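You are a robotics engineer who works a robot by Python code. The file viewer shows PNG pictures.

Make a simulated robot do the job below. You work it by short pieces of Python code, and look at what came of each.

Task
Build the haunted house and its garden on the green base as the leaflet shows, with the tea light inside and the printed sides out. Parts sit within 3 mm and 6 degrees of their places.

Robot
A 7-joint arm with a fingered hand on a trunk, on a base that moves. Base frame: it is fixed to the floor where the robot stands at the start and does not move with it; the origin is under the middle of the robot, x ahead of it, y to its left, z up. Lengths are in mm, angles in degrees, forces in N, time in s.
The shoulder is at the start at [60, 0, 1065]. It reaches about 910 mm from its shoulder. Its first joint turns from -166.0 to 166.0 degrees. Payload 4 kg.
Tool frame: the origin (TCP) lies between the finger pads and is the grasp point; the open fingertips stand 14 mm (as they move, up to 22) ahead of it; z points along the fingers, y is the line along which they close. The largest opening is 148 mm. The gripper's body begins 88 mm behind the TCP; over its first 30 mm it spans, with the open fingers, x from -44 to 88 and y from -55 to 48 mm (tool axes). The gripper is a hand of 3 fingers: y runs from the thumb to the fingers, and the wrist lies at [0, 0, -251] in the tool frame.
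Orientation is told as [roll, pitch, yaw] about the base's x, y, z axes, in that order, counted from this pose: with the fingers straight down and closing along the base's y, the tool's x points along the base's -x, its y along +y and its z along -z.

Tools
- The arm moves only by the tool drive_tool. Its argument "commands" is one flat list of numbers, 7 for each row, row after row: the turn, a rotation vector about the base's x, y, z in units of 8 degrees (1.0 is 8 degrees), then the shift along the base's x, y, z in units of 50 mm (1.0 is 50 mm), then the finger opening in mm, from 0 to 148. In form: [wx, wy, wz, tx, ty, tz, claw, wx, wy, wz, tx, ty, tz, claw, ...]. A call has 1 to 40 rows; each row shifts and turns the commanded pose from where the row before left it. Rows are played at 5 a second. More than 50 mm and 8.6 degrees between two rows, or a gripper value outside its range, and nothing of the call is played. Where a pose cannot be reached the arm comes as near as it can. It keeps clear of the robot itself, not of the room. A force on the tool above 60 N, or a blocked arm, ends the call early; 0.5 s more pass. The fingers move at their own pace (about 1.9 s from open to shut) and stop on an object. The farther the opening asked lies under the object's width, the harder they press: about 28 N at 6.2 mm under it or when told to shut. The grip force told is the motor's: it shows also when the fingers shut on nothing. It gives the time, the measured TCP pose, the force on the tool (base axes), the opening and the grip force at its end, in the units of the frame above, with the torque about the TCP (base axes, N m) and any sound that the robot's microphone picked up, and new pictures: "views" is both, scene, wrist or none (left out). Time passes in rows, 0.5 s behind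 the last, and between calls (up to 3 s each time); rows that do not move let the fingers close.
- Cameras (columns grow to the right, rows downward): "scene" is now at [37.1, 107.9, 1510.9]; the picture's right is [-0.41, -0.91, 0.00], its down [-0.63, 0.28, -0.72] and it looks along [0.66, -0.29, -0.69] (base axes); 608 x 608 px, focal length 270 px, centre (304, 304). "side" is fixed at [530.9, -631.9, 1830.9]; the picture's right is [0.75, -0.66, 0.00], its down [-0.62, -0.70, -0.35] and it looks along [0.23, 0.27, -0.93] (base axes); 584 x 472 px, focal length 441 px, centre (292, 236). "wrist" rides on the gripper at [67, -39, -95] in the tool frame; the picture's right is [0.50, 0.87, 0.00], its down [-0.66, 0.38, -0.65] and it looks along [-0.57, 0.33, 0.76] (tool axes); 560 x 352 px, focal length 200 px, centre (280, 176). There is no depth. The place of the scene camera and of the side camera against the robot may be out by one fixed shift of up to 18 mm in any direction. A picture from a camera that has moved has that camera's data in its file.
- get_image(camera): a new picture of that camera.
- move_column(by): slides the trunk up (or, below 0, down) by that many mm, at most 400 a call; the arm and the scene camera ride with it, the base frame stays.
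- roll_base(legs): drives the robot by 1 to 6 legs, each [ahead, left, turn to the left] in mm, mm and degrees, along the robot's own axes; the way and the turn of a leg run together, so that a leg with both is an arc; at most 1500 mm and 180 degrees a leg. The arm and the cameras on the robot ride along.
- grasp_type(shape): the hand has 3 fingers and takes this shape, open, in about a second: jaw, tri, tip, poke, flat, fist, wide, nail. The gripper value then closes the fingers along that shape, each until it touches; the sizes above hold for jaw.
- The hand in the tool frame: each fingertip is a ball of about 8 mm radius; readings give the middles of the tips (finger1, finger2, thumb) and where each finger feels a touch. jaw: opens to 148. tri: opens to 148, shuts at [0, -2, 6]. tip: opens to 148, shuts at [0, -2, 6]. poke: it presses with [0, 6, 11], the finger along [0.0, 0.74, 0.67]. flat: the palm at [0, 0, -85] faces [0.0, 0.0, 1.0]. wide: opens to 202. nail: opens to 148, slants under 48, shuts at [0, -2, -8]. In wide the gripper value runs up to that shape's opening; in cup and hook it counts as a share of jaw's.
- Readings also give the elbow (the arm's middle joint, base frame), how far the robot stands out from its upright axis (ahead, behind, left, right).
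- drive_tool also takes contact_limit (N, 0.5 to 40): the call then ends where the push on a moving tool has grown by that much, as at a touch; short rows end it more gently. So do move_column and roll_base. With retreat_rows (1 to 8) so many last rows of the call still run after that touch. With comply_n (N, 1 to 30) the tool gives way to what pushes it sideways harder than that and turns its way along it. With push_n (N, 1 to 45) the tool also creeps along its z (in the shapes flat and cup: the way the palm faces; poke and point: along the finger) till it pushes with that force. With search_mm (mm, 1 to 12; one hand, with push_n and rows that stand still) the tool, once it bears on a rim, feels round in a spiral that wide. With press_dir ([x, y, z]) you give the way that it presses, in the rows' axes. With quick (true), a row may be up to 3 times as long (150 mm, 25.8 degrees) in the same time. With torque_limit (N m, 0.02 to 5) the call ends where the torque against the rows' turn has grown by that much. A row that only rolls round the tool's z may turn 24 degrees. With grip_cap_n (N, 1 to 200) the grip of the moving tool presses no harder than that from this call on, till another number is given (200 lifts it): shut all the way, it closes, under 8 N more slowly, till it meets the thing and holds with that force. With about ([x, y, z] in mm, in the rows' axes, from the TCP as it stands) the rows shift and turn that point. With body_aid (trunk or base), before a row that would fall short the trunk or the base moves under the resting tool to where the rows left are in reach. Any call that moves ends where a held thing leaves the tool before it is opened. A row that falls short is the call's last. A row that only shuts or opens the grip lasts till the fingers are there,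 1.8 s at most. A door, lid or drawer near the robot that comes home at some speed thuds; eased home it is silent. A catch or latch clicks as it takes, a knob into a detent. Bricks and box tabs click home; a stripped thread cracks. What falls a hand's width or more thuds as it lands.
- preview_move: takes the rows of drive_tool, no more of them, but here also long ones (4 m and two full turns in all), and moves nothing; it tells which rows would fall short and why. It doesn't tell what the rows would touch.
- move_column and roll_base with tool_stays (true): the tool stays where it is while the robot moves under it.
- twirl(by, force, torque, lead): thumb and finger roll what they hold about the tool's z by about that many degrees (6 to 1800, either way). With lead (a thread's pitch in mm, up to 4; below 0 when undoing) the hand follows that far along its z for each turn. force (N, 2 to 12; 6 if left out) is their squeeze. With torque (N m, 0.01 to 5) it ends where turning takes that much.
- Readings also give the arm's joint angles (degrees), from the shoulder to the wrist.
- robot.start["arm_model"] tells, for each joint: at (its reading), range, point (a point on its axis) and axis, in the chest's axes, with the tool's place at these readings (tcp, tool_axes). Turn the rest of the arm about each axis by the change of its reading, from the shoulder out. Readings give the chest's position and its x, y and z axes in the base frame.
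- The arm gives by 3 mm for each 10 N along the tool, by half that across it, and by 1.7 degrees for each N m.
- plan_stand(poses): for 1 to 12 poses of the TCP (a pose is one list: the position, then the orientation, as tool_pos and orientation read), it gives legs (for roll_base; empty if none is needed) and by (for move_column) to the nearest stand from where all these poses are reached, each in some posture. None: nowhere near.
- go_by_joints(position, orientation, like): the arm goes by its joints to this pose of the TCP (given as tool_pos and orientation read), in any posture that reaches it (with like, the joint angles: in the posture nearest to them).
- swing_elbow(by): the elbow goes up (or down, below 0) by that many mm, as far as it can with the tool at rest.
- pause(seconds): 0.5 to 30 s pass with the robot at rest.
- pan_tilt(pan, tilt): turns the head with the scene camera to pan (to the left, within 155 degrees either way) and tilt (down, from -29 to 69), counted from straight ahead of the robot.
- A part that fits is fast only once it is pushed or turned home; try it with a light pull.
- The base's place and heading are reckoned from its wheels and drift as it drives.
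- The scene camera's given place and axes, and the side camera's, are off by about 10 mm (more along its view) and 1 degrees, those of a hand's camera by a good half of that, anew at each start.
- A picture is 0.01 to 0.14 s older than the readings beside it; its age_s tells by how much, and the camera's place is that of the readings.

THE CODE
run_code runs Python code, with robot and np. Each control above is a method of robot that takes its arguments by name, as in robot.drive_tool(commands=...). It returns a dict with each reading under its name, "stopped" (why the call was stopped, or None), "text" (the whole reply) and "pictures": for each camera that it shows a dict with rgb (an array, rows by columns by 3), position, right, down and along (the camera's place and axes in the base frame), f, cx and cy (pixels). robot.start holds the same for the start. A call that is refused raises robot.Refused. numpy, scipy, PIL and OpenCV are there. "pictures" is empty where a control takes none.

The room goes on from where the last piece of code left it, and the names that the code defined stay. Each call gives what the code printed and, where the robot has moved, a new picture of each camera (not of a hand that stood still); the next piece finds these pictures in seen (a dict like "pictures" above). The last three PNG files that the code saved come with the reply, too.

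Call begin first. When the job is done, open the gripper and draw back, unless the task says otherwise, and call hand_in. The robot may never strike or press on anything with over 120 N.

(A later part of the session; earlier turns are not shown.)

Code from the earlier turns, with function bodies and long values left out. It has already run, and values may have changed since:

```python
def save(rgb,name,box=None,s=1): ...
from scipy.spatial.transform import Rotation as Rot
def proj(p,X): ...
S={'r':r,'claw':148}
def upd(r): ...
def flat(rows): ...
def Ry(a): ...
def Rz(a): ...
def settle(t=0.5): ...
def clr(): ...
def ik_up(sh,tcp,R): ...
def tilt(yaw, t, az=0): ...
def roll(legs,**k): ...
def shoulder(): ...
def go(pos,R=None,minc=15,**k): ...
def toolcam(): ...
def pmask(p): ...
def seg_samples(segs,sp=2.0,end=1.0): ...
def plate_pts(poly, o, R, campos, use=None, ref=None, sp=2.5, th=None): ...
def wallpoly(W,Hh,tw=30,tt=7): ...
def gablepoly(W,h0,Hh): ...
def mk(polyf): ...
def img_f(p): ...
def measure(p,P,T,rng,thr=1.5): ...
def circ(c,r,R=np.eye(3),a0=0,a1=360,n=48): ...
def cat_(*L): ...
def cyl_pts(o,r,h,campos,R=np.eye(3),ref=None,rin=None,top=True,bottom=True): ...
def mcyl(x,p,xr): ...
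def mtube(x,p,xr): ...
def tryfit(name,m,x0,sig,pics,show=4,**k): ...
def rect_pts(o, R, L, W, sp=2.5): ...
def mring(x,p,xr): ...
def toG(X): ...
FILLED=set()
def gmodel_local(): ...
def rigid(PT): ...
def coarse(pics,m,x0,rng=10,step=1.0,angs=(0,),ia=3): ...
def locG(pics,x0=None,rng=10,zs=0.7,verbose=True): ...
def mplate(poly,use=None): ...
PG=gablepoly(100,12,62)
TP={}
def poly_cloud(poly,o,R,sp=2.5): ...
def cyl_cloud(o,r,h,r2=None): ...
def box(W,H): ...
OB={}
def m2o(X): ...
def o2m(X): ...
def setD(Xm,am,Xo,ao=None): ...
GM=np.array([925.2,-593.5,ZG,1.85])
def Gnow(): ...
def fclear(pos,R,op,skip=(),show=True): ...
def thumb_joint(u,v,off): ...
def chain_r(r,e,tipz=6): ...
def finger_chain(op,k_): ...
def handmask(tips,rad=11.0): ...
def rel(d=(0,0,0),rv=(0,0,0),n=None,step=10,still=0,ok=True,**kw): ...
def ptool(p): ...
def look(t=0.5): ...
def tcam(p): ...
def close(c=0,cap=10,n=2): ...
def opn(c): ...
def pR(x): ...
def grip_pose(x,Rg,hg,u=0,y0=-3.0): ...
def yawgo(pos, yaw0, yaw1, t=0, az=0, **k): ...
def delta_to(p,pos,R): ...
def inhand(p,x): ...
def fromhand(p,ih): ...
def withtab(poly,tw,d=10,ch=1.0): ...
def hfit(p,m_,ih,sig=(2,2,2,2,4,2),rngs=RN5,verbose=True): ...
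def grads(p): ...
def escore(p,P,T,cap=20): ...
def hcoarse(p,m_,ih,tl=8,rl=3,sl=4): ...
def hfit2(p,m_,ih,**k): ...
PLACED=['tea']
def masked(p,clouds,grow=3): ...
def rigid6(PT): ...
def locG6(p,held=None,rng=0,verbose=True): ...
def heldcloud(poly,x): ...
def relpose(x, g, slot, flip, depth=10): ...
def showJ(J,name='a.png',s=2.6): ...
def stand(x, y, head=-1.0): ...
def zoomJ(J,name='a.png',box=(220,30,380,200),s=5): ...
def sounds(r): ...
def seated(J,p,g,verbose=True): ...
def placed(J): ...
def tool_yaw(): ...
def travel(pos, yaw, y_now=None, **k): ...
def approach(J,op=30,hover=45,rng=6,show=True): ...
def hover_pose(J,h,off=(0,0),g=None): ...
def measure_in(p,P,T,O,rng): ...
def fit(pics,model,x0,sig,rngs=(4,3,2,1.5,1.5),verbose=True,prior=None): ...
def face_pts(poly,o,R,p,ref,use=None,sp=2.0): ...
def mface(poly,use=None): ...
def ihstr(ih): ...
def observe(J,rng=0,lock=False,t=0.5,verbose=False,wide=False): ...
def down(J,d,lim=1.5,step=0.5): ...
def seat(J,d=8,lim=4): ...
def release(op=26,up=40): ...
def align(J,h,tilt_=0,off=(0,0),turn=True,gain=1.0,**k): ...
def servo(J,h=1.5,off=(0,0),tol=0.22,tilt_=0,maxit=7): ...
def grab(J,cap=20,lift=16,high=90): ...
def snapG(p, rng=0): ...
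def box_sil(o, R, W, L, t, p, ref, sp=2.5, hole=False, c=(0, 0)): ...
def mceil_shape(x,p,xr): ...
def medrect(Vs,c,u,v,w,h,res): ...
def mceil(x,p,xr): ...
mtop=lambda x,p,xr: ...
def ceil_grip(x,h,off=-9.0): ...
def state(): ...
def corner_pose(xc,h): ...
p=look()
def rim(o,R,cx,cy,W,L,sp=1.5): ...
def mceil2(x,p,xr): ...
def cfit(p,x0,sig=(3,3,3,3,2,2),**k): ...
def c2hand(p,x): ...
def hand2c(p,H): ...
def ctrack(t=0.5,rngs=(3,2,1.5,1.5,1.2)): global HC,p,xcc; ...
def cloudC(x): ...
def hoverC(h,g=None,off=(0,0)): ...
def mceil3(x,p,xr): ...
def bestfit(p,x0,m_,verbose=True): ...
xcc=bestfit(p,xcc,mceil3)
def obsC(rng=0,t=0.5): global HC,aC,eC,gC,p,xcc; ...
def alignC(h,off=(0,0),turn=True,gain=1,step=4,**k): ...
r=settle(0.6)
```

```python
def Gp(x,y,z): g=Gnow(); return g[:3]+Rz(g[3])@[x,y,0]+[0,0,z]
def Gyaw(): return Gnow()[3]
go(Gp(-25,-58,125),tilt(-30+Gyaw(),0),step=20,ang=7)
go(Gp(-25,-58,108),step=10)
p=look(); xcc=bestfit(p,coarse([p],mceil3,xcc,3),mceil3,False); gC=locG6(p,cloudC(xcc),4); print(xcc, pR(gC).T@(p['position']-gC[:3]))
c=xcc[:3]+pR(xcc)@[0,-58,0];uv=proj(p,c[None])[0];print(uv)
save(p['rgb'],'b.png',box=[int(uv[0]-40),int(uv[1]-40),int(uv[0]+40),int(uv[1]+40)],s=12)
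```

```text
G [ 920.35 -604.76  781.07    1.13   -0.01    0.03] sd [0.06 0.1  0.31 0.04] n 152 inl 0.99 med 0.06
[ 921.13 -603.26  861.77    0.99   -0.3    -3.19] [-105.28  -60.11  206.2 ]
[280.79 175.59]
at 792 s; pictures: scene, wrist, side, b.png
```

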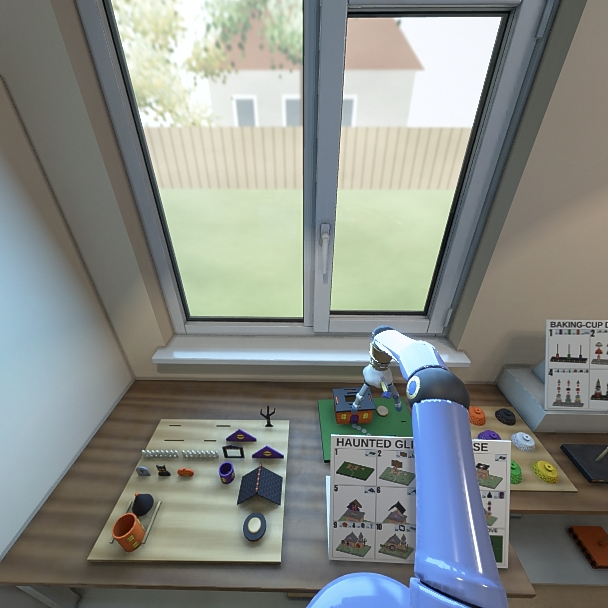

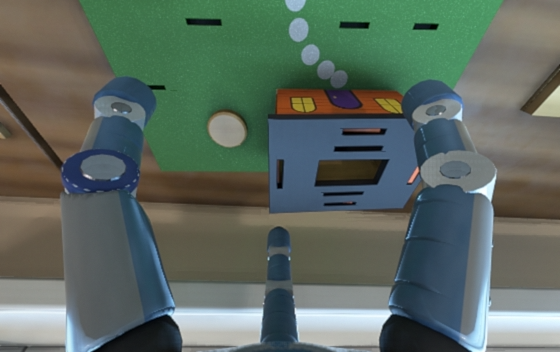

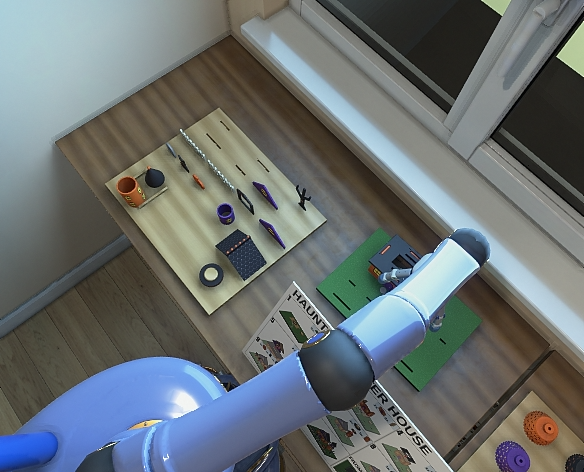

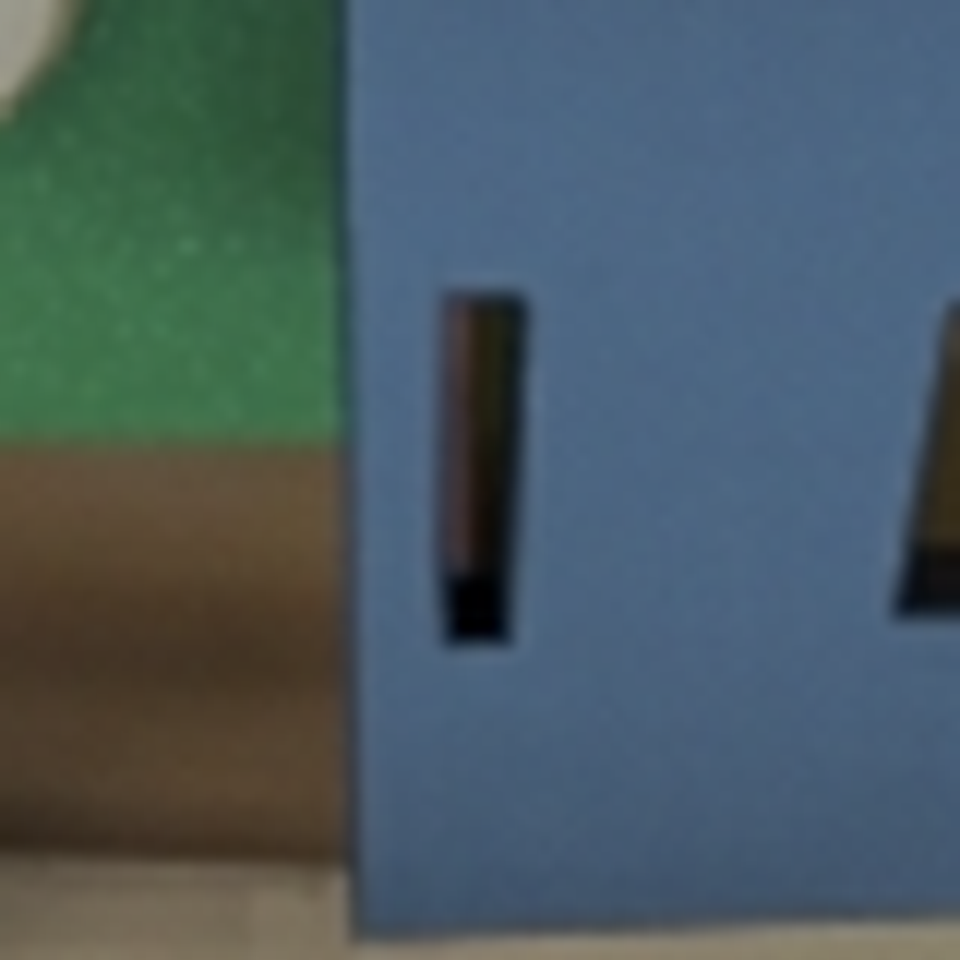

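```python
go(Gp(-15,-110,135),tilt(Gyaw(),0),step=20,ang=7)
r=upd(robot.grasp_type(shape='poke')); r=settle(); print(r['text'])
```

```text
t: 795.5
tool_pos: [905.8, -715.0, 916.9]
orientation: [0.0, -0.1, 0.3]
force: [0.1, -0.7, 0.1]
mean force: [0.29, 0.14, 0.12]
torque: [-0.02, 0.0, 0.02]
opening: 0.2
finger_force: 0.0
shape: poke
fingertips: [[15.7, 9.1, -31.3], [-16.2, 10.1, -32.0], [0.8, 0.4, 6.0]]
joint angles: [20.9, 69.2, 25.3, 42.4, -24.8, 72.1, -95.1]
elbow: [591.4, -672.8, 1236.8]
trunk travel left (down, up): [-582.0, 8.0]
robot x, y, heading: [221.9, -561.6, -1.4]
stands out: [760.0, 325.0, 329.0, 316.0]
chest position: [224.8, -561.3, 1147.0]
chest axes: [[0.9996, -0.0269, -0.0001], [0.0269, 0.9996, 0.0], [0.0001, 0.0, 1.0]]
head pan, tilt: [0.0, 29.9]
stops so far: 1
at 795 s; pictures: scene, wrist, side
```

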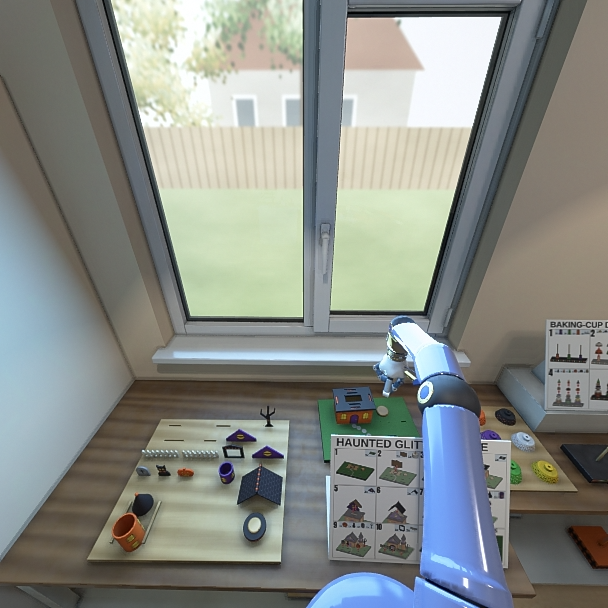

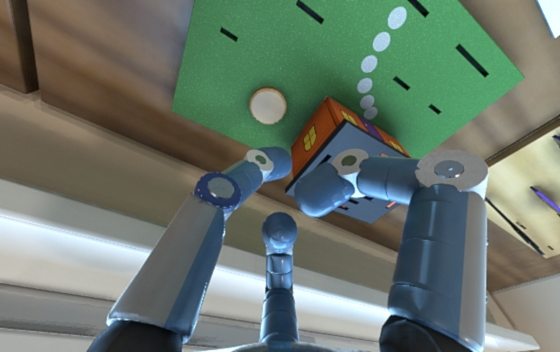

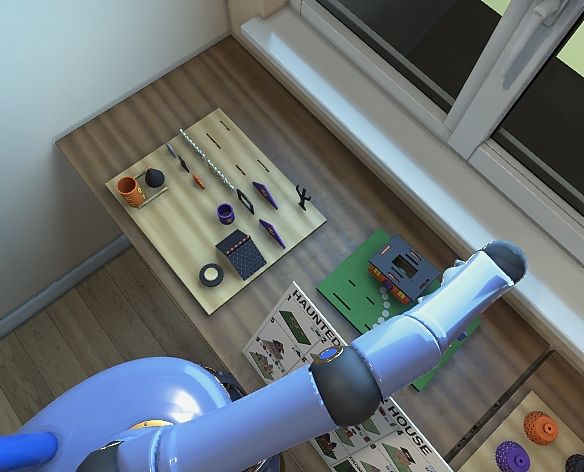

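```python
tc=toolcam()
def jointpos(uv,ang,off=8):
    d=tc['along']+tc['right']*(uv[0]-280)/tc['f']+tc['down']*(uv[1]-176)/tc['f'];a=np.radians(ang);e=np.array([np.cos(a),np.sin(a),0]);n=np.array([-e[1],e[0],0]);n*=np.sign(n@tc['position'])
    t=(off-n@tc['position'])/(n@d);X=tc['position']+t*d;return round(X@e,1),round(X[2],1)
print('f1 distal',jointpos((349,160),30),'f1 mid',jointpos((452,168),30,9),'thumb distal',jointpos((258,159),270),'thumb mid',jointpos((216,189),270,9))
p=look(); gC=locG6(p,cloudC(xcc),4)
save(p['rgb'],'b.png',box=[200,60,420,240],s=5)
```

```text
f1 distal (np.float64(39.4), np.float64(-26.9)) f1 mid (np.float64(65.8), np.float64(-49.5)) thumb distal (np.float64(18.0), np.float64(-12.0)) thumb mid (np.float64(33.7), np.float64(-42.8))
G [ 921.86 -605.65  780.98    0.96   -0.01   -0.02] sd [0.05 0.15 0.3  0.03] n 244 inl 0.99 med 0.05
at 796 s; pictures: scene, wrist, side, b.png
```

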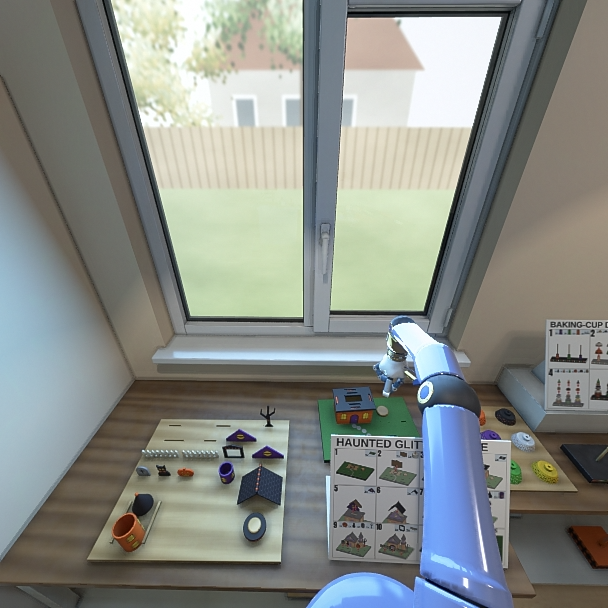

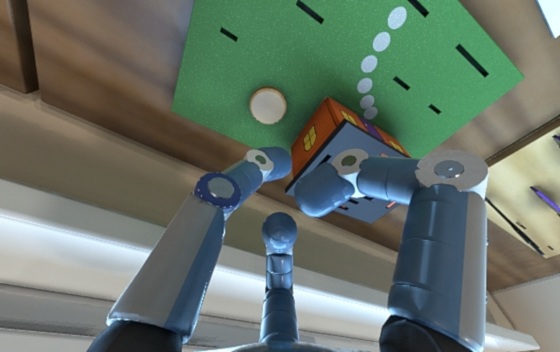

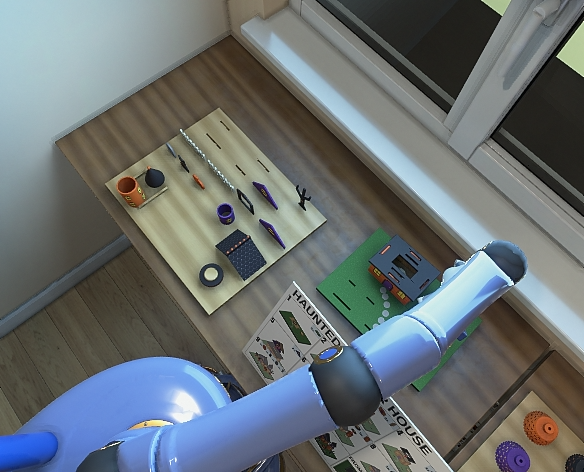

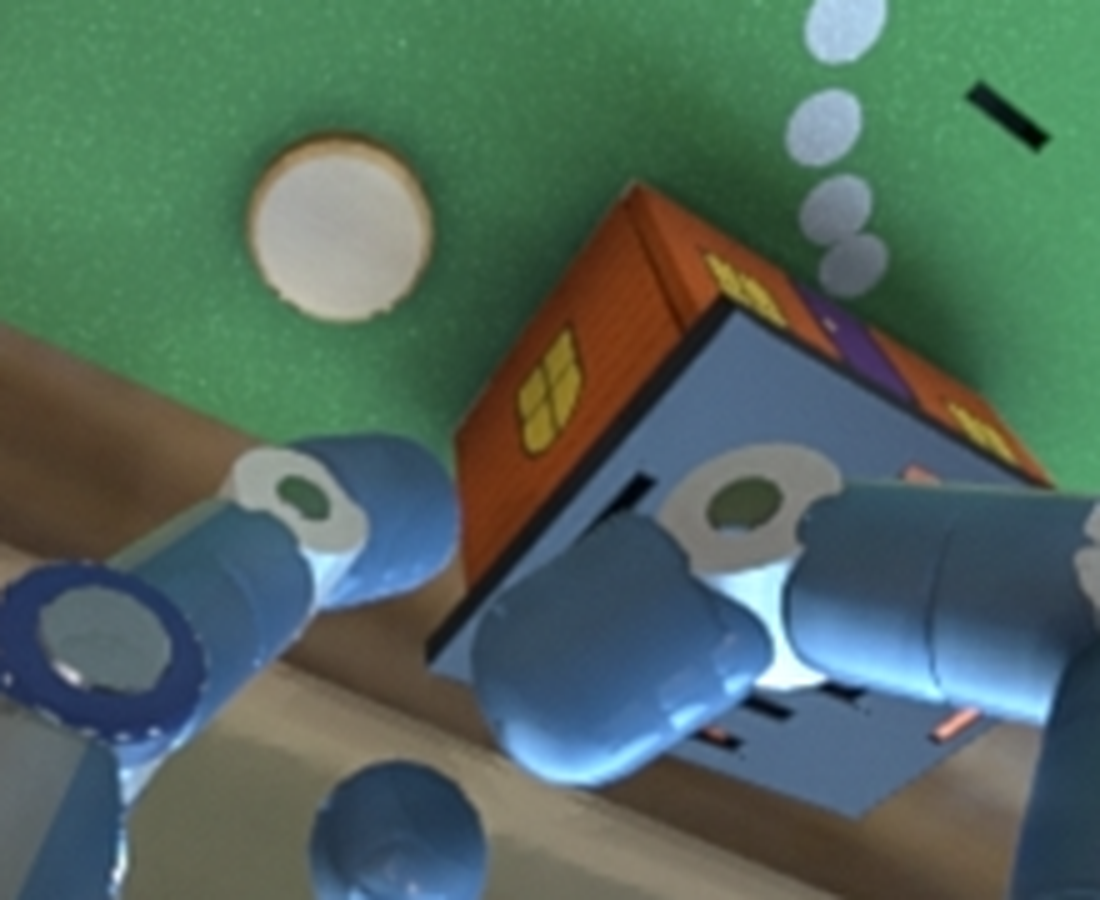

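```python
def updD(g):
    S['D'][2]=g[3]-GM[3];S['D'][:2]+=(g[:3]-m2o(GM[:3]))[:2]
updD(gC)
CEILC=lambda: cloudC(np.r_[Gp(0,0,82),Gyaw(),0,0])
def toolG(rng=2,t=0.5):
    global p,gC
    p=look(t);gC=locG6(p,CEILC(),rng,False)
    if locG6.info['n']>60 and locG6.info['inl']>0.7: updD(gC)
    else: print('poor G fit',locG6.info)
    tp,tR=ptool(p);Rg=pR(gC);return Rg.T@(tp-gC[:3]),Rg.T@tR
go(Gp(-5,-85,100),step=15); go(Gp(-5,-80,70),step=8)
t_,R_=toolG(); print(t_, t_+R_@S['r']['fingertips'][2])
rel(Rz(Gyaw())@(np.array([-5,-73,70.5])-t_),step=3)
t_,R_=toolG(); print(t_, t_+R_@S['r']['fingertips'][2]); state()
save(p['rgb'],'b.png',box=[180,80,420,280],s=5)
```

```text
[ -5.95 -81.84  70.65] [ -6.74 -81.43  64.65]
[ -4.64 -72.3   70.89] [ -5.43 -71.88  64.89]
open 0.2 gf 0.1 tips [[15.7, 9.1, -31.3], [-16.2, 10.1, -32.0], [0.8, 0.4, 6.0]] [] F [-0.13, 0.02, 0.18] []
at 800 s; pictures: scene, wrist, side, b.png
```

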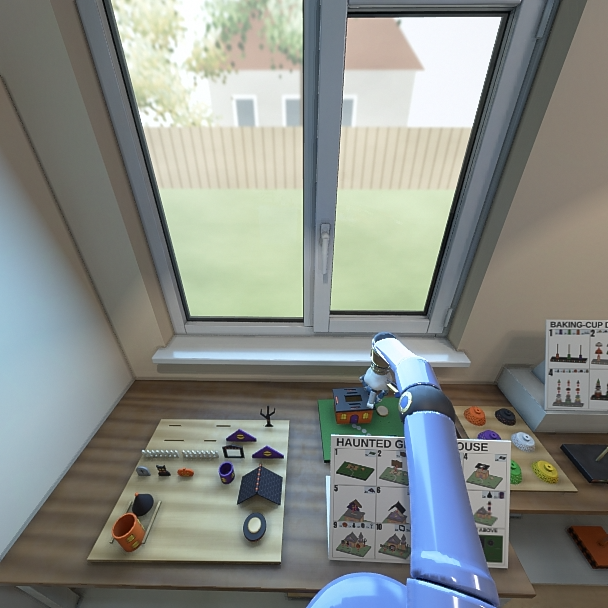

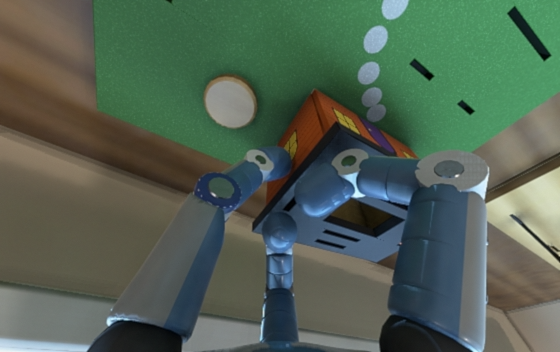

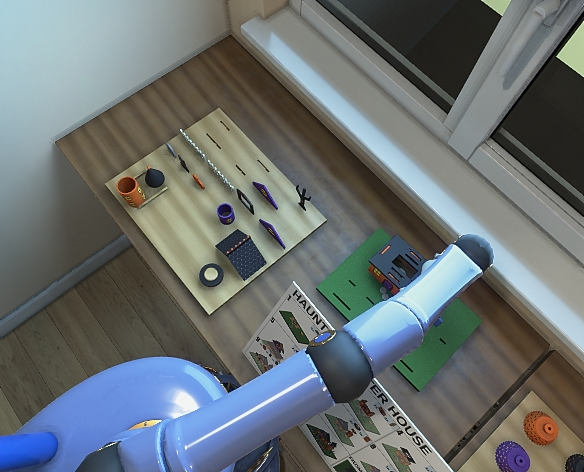

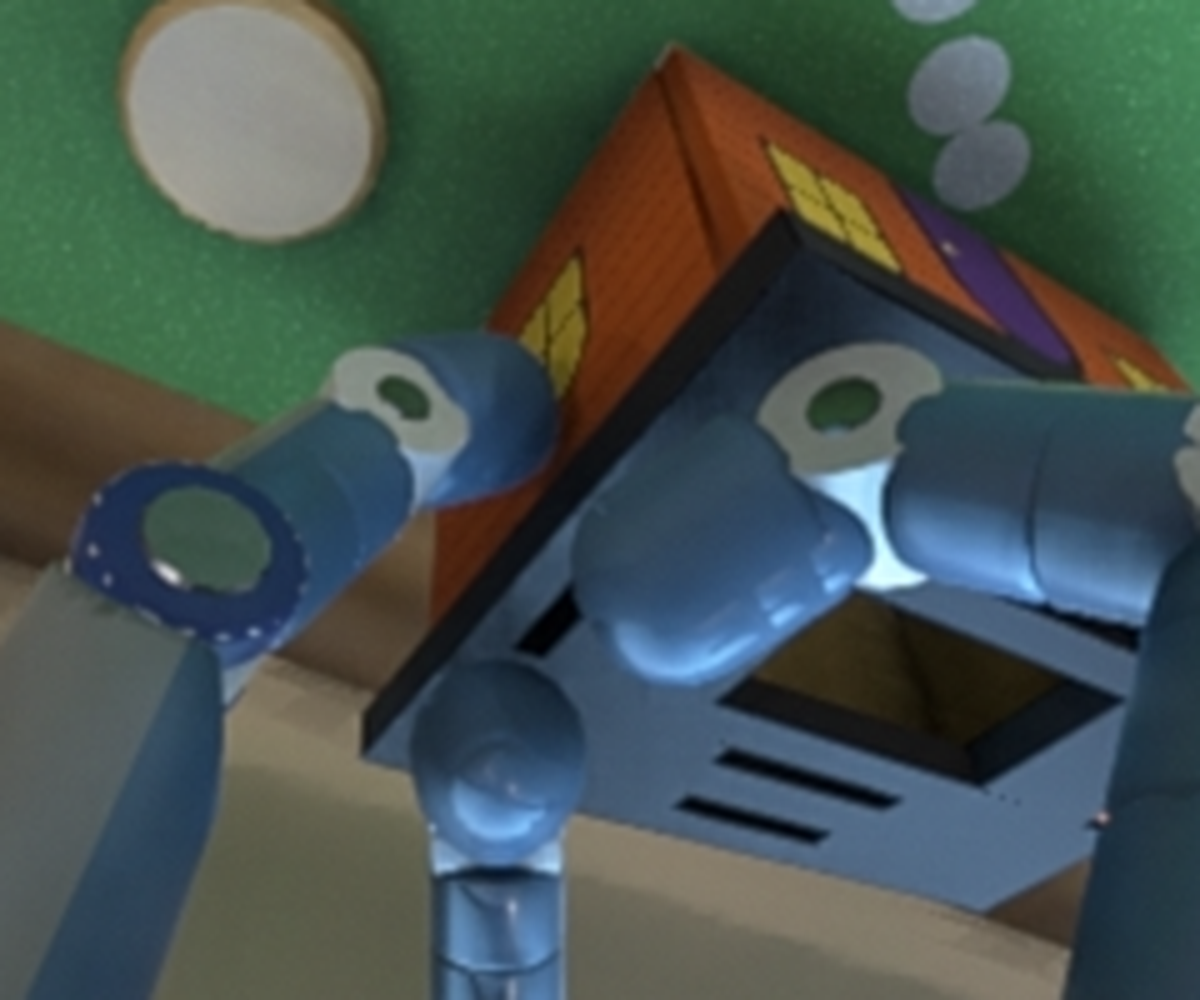

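```python
def mright(x,p,xr):
    o=np.array(x[:3]);R=pR(x)
    s=[(o+R@[-46,-67.1,-8],o+R@[46,-67.1,-8],40),(o+R@[-46,-67.1,0],o+R@[46,-67.1,0],40)]
    return seg_samples(s)[:2]
def rightz():
    zs=np.arange(76,88,0.25);sc=[escore(p,*mright(np.r_[gC[:3]+pR(gC)@[0.3,0,z],gC[3:]],p,None))[0] for z in zs];return zs[int(np.argmax(sc))]
z0=rightz();print(z0)
ims=[]
for i in range(10):
    rel(Rz(Gyaw())@[0,0.6,0],n=2)
    t_,R_=toolG(0);th=t_+R_@S['r']['fingertips'][2];z=rightz();print(th.round(1),z,sounds(S['r']),end=' ');state()
    if z<z0-2 or th[1]>-66.8: break
save(p['rgb'],'b.png',box=[180,80,420,280],s=5)
```

```text
86.75
[ -5.4 -71.9  64.9] 86.75 [] open 0.2 gf 0.1 tips [[15.7, 9.1, -31.3], [-16.2, 10.1, -32.0], [0.8, 0.4, 6.0]] [] F [0.12, 0.33, 0.32] []
[ -5.1 -70.7  64.3] 87.0 [] open 0.2 gf 0.0 tips [[15.7, 9.1, -31.3], [-16.2, 10.1, -32.0], [0.8, 0.4, 6.0]] [] F [-0.13, 0.25, -0.21] []
[ -5.  -69.9  64. ] 87.0 [] open 0.2 gf 0.0 tips [[15.7, 9.1, -31.3], [-16.2, 10.1, -32.0], [0.8, 0.4, 6.0]] [] F [-0.04, 0.08, 0.13] []
[ -5.9 -68.9  65.1] 87.75 [] open 0.2 gf 0.0 tips [[15.7, 9.1, -31.3], [-16.2, 10.1, -32.0], [0.8, 0.4, 6.0]] [] F [-0.17, -0.35, 0.13] []
[ -5.9 -68.9  65.1] 87.75 [] open 0.2 gf 0.1 tips [[15.7, 9.1, -31.3], [-16.2, 10.1, -32.0], [0.8, 0.4, 6.0]] [] F [0.19, -0.29, -0.23] []
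[ -5.  -68.4  64.3] 85.5 [] open 0.2 gf 0.2 tips [[15.7, 9.1, -31.3], [-16.2, 10.1, -32.0], [0.8, 0.4, 6.0]] [] F [-0.11, -0.25, -0.21] []
[ -4.9 -67.5  64.1] 86.0 [] open 0.2 gf 0.0 tips [[15.7, 9.1, -31.3], [-16.2, 10.1, -32.0], [0.8, 0.4, 6.0]] ['touch: [-, -, [-0.1, 1.4, -2.8]]'] F [0.11, -0.52, -0.34] []
[ -4.6 -66.6  64.5] 87.25 [] open 0.2 gf 0.0 tips [[15.7, 9.1, -31.3], [-16.2, 10.1, -32.0], [0.8, 0.4, 6.0]] ['touch: [-, -, [0.3, 1.5, -2.7]]'] F [-0.12, -0.59, 0.15] []
at 809 s; pictures: scene, wrist, side, b.png
```

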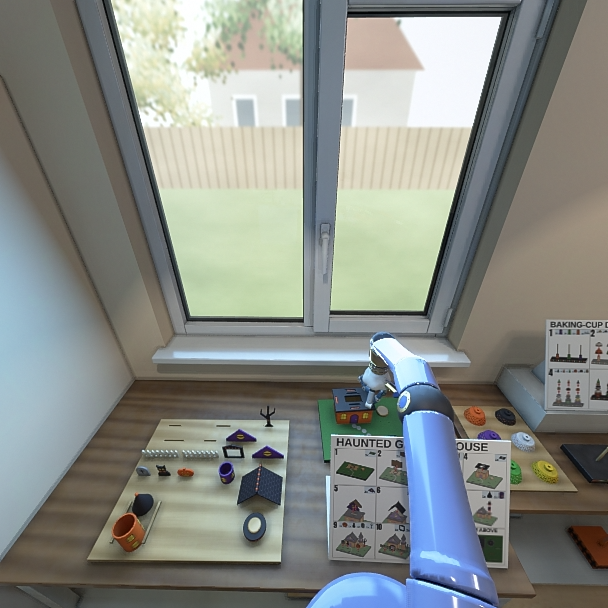

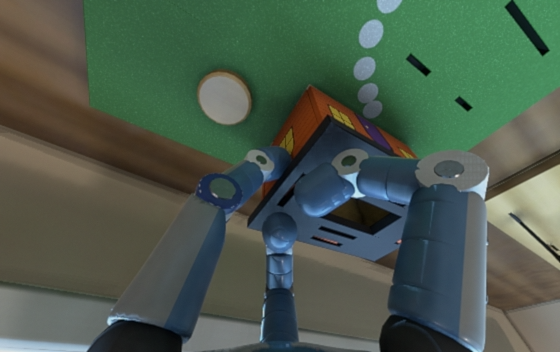

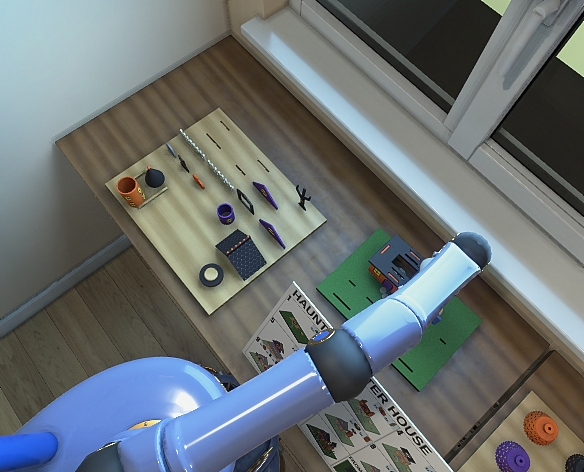

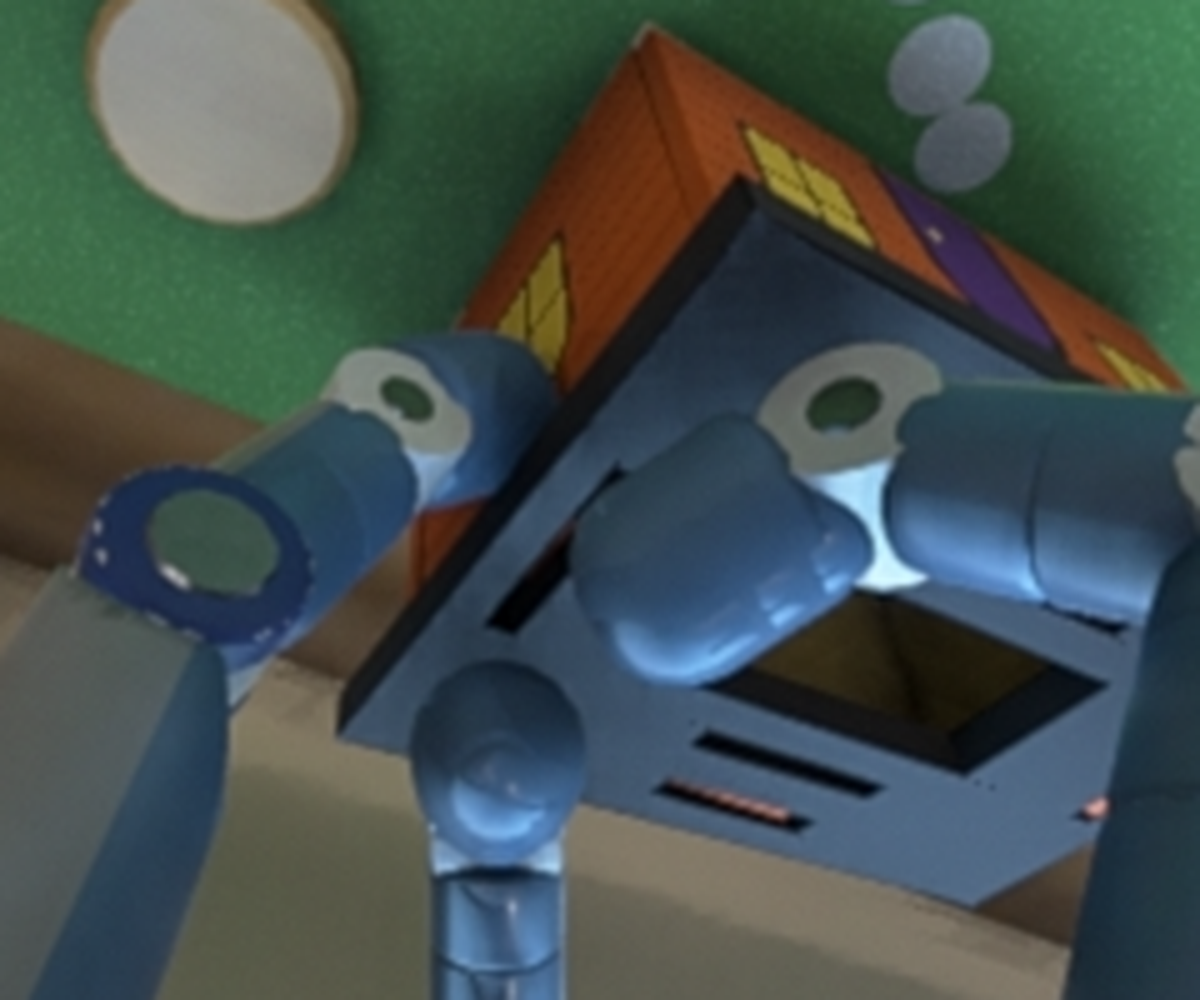

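```python
rel(Rz(Gyaw())@[0,-2,-1.5],step=0.7);rel(Rz(Gyaw())@[0,-10,0],step=1.5);print(sounds(S['r']));rel(Rz(Gyaw())@[0,-10,45],step=10)
upd(robot.grasp_type(shape='tri')); S['claw']=148
go(Gp(-25,0,120),tilt(-30+Gyaw(),0),step=20,ang=7)
def ceilpose():
    global xcc
    toolG(4);xcc=bestfit(p,np.r_[gC[:3]+pR(gC)@[0,0,78.2],gC[3:]],mceil3,False);Rg=pR(gC)
    print('ceiling top centre',(Rg.T@(xcc[:3]-gC[:3])).round(2),'ypr',Rot.from_matrix(Rg.T@pR(xcc)).as_euler('ZYX',degrees=True).round(2),fit.info['inl'])
ceilpose()
save(p['rgb'],'b.png',box=[160,60,400,260],s=5)
```

```text
[]
ceiling top centre [ 0.42  0.99 77.11] ypr [-0.37  0.52 -0.02] 0.7580128205128205
at 816 s; pictures: scene, wrist, side, b.png
```

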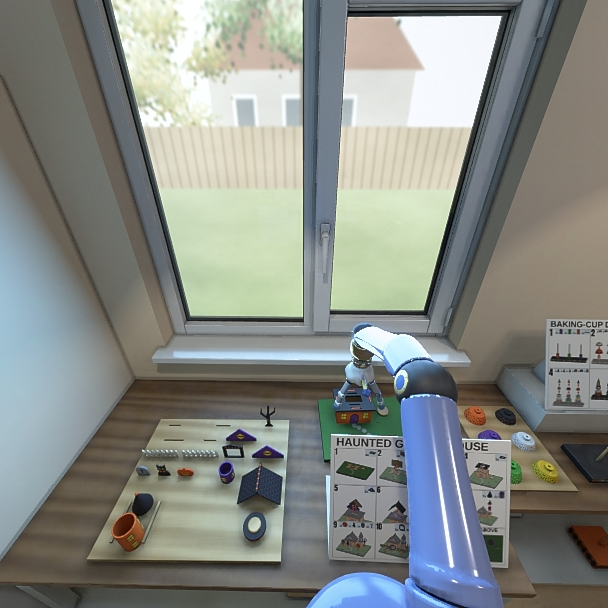

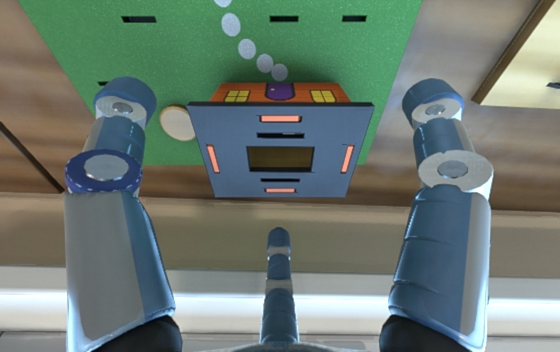

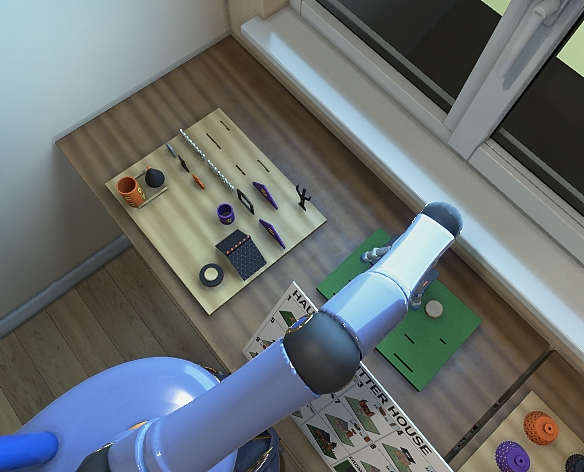

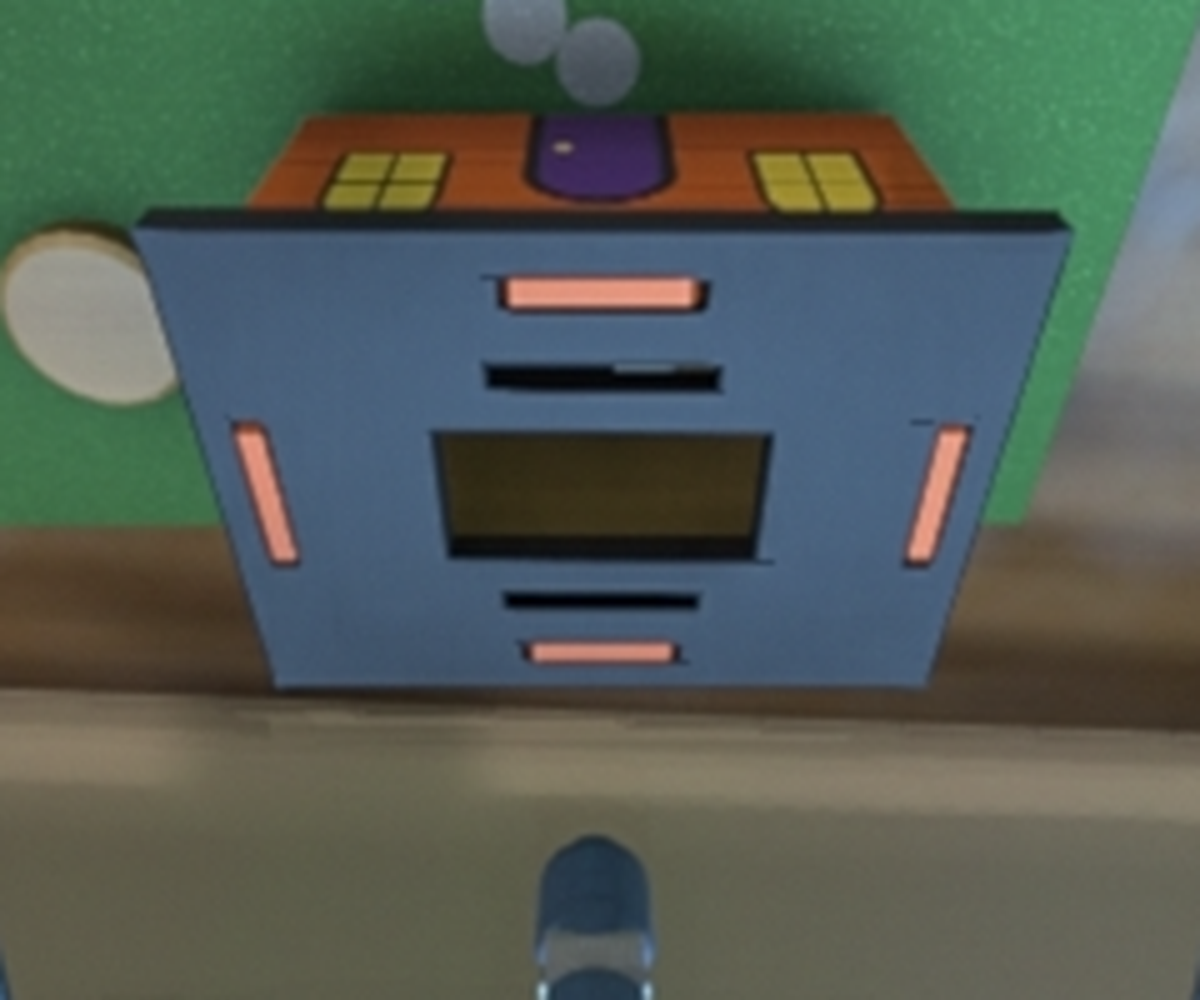

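```python
pc1=p
CP=np.array([0.4,1.0,77.3,-0.37])   # ceiling top centre in the G frame
PLACED.append('ceil');OB['ceil']=np.array([[a,b,c] for a in np.linspace(-48,48,33) for b in np.linspace(-67,67,45) for c in (70,77.5)])@Rz(GM[3]).T+GM[:3]+[0,1,0]
GSL={'gback':(24,0,4.9,36.8),'gfront':(-24,0,4.9,36.8)}
def mceil4(x,p,xr):
    o=np.array(x[:3]);R=pR(x);ref=(np.array(xr[:3]),pR(xr))
    s=box_sil(o,R,96,134.2,7.5,p,ref,sp=2)+rim(o,R,0,0,27.8,56)
    for k,c in GSL.items():
        if k not in FILLED: s+=rim(o,R,*c)
    return seg_samples(s)[:2]
def locCeil(p,held=None,rng=0,verbose=True):
    q=masked(p,[m2o(OB[k][::7]) for k in GSL if k in FILLED]+([held] if held is not None else []))
    x=np.r_[Gp(*CP[:3]),Gyaw()+CP[3],0,0]
    if rng: x=coarse([q],mceil4,x,rng,angs=(-1,-.5,0,.5,1) if rng>4 else (0,))
    x=fit([q],mceil4,x,[3,3,0.8,1,0.15,0.15],rngs=(3,2,1.5,1.2),verbose=False)
    if verbose: print('C',x,'sd',fit.info['sd'][:4],'n',fit.info['n'],'inl %.2f med %.2f'%(fit.info['inl'],fit.info['med']))
    locG6.info=fit.info
    if fit.info['n']>100 and fit.info['inl']>0.7: S['D'][:2]+=(x[:3]-Gp(*CP[:3]))[:2]
    return x
g=locCeil(pc1,None,2);print(pR(gC).T@(g[:3]-gC[:3]),g[3]-gC[3])
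J=dict(name='gback',key='gable2',xm=TP['gable2'],poly0=PG,poly=withtab(PG,36,7),RG=tilt(90,0),hg=38,slot=(24,0,36.8,0,0),flip=180,loc=locCeil,depth=7,gm=lambda:mceil4)
gp,gR=grip_pose(np.r_[m2o(J['xm'][:3]),-1.8,0,0],J['RG'],38);print(gp);fclear(gp,gR,30,skip=('gable2',))
opn(30)
go(Gp(-60,60,190),step=25); travel([840,-400,975],20,step=30,ang=8); travel([790,-330,950],88,step=25,ang=8); print(S['r']['joint angles'],clr())
approach(J,rng=8)
```

```text
C [ 921.46 -604.81  858.09    0.64   -0.09   -0.04] sd [0.08 0.08 0.12 0.08] n 444 inl 0.77 med 0.15
[-0.07  1.09 77.09] -0.4822843103149328
[ 764.47 -316.48  820.6 ]
finger clearance {'roof': 27.0, 'gate': 36.7, 'tree': 49.2, 'gable1': 52.3}
[-0.5, 55.1, 45.0, 77.4, -40.3, 63.7, -128.9] {'upper': 245, 'fore': 188, 'hand': 134, 'cam': 149}
finger clearance {'roof': 27.0, 'gate': 36.7, 'tree': 49.2, 'gable1': 52.3}
fit [ 768.3  -314.89  776.73   -1.99   -0.1    -0.03] sd [0.14 0.26 0.43 0.19 0.19 0.19] n 75 inl 0.96 med 0.12
at 826 s; pictures: scene, wrist, side, a.png
```

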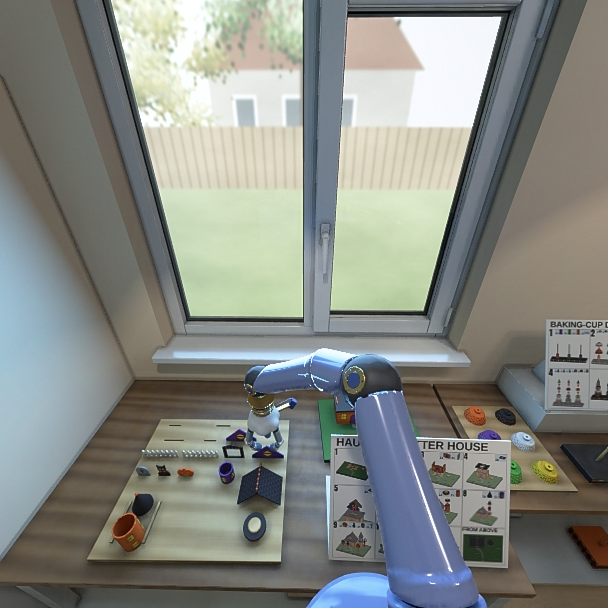

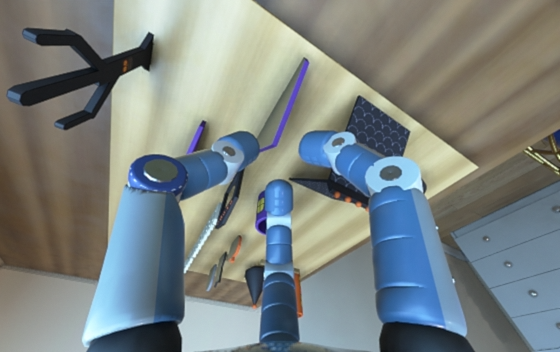

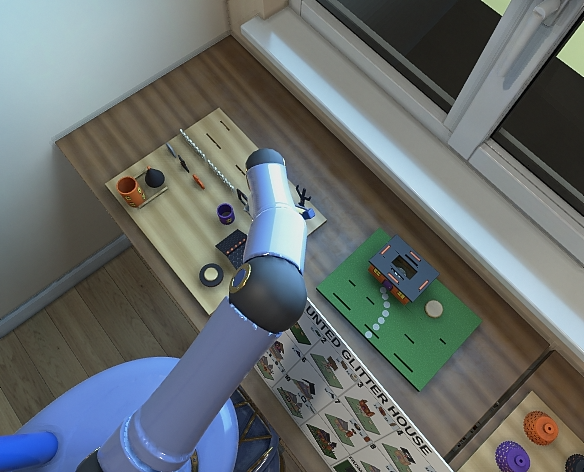

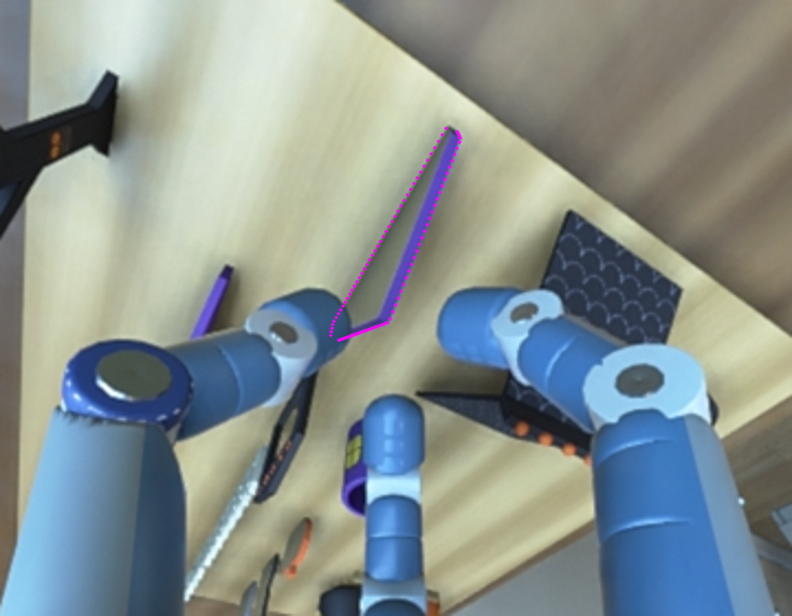

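```python
grab(J); state()
```

```text
drift [-0.81 -9.69 -0.73]
fit [ 767.43 -315.48  776.54   -2.02    0.48   -0.05] sd [0.13 0.23 0.31 0.17 0.23 0.19] n 73 inl 0.97 med 0.17
fit [ 767.42 -314.63  776.71   -1.96    0.52   -0.06] sd [0.13 0.24 0.31 0.17 0.24 0.18] n 73 inl 0.97 med 0.15
left [ 0.29 -0.19 -0.23] [-0.09  0.11  0.02]
open 2.8 gf 20.5 tips [[5.5, 3.7, 5.4], [-5.2, 4.4, 5.2], [0.6, -10.1, 5.6]] F [0.46, -0.26, -0.19] ['touch: [-, -, [-0.4, -4.5, 6.3]]']
in hand [ 0.25 -3.01 44.24] tilt -0.63 roll -0.16 yaw 0.02
fit [ 767.38 -315.92  884.38   -2.07    1.64   -0.62] sd [0.35 0.48 1.32 0.42 0.29 1.35] n 109 inl 0.93 med 0.10
   in hand [-0.34 -1.79 43.29] tilt -1.8 roll -0.67 yaw -0.09
open 2.8 gf 19.8 tips [[5.5, 3.7, 5.4], [-5.2, 4.4, 5.2], [0.6, -10.1, 5.6]] ['touch: [-, -, [-0.1, -4.7, 6.1]]'] F [0.1, 0.11, 0.43] []
at 840 s; pictures: scene, wrist, side, b.png
```

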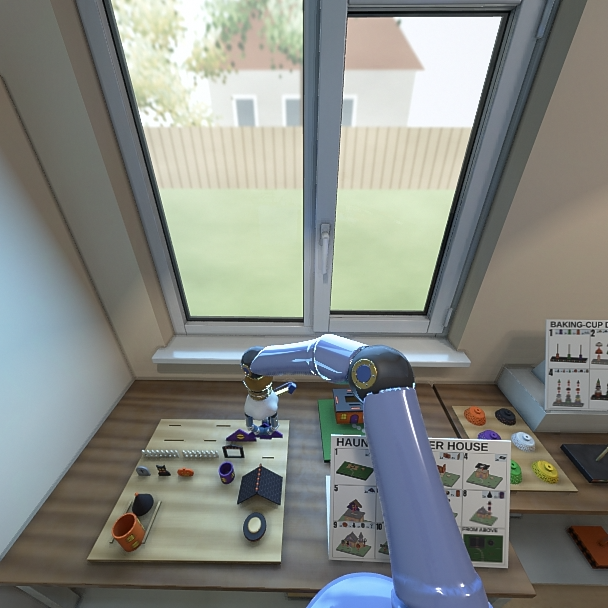

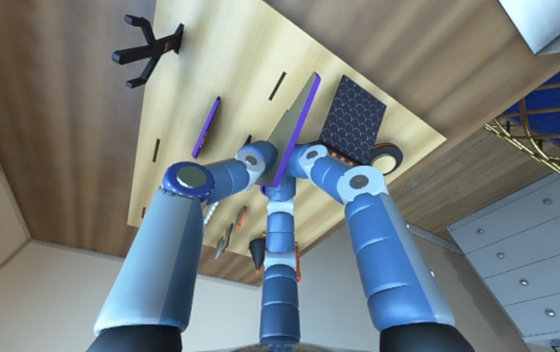

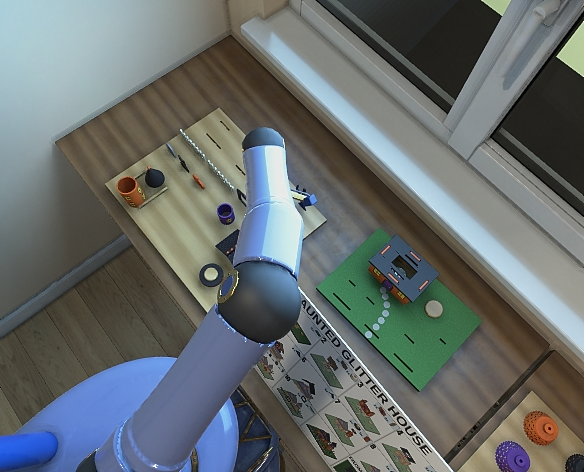

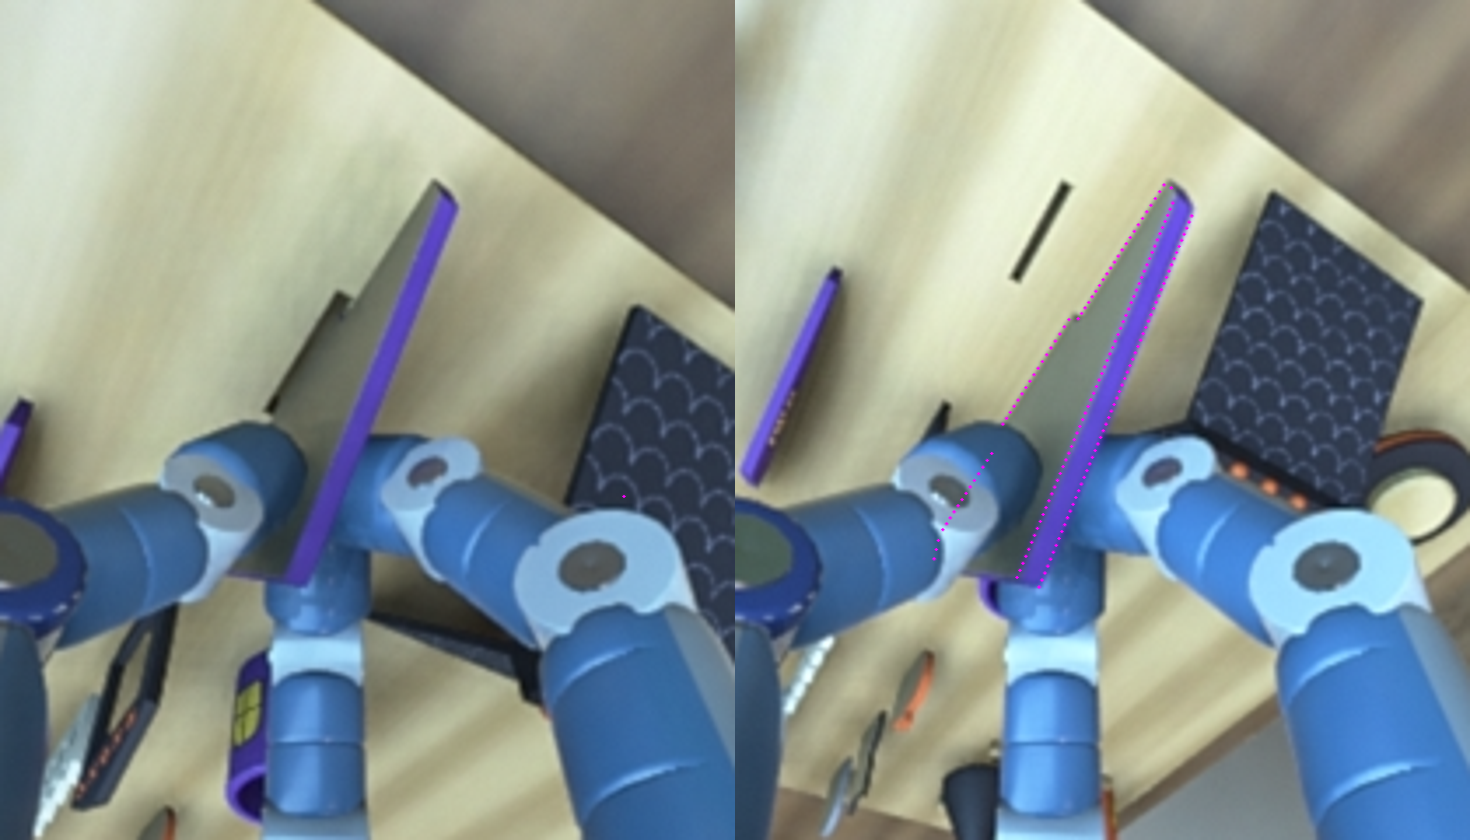

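```python
S['D'][:]=[-4.3,-10.8,-0.8]
travel([800,-330,985],20,step=25,ang=8); travel([845,-440,985],-60,step=25,ang=8); travel([880,-600,975],-90,step=25,ang=8)
def hoverJ(J,h,g,lean=0,off=(0,0)):
    s=J['slot'];Rs=Rz(g[3]+s[3]+J['flip']);Rp=Rs@Ry(lean);R=Rp@J['ih'][1].T
    tip=g[:3]+Rz(g[3])@[s[0],s[1],s[4] if len(s)>4 else 0]+Rs@[off[0],off[1],h]
    return tip+Rp@[0,0,J.get('depth',10)]-R@J['ih'][0],R
g=np.r_[Gp(*CP[:3]),Gyaw()+CP[3],0,0]
for lean in (0,2,3,4,5):
    pos,R=hoverJ(J,0,g,lean);print(lean,pos,R[:,2].round(3),ik_up(shoulder(),pos,R)[2])
```

```text
0 [ 945.7  -603.15  909.01] [-0.03 -0.01 -1.  ] 670.5691982454135
2 [ 943.95 -603.17  909.09] [ 0.   -0.01 -1.  ] 660.095244702033
3 [ 943.07 -603.18  909.11] [ 0.02 -0.01 -1.  ] 654.8550599237834
4 [ 942.19 -603.19  909.11] [ 0.04 -0.01 -1.  ] 649.6148256341511
5 [ 941.32 -603.2   909.09] [ 0.06 -0.01 -1.  ] 644.3761563208801
at 846 s; pictures: scene, wrist, side
```

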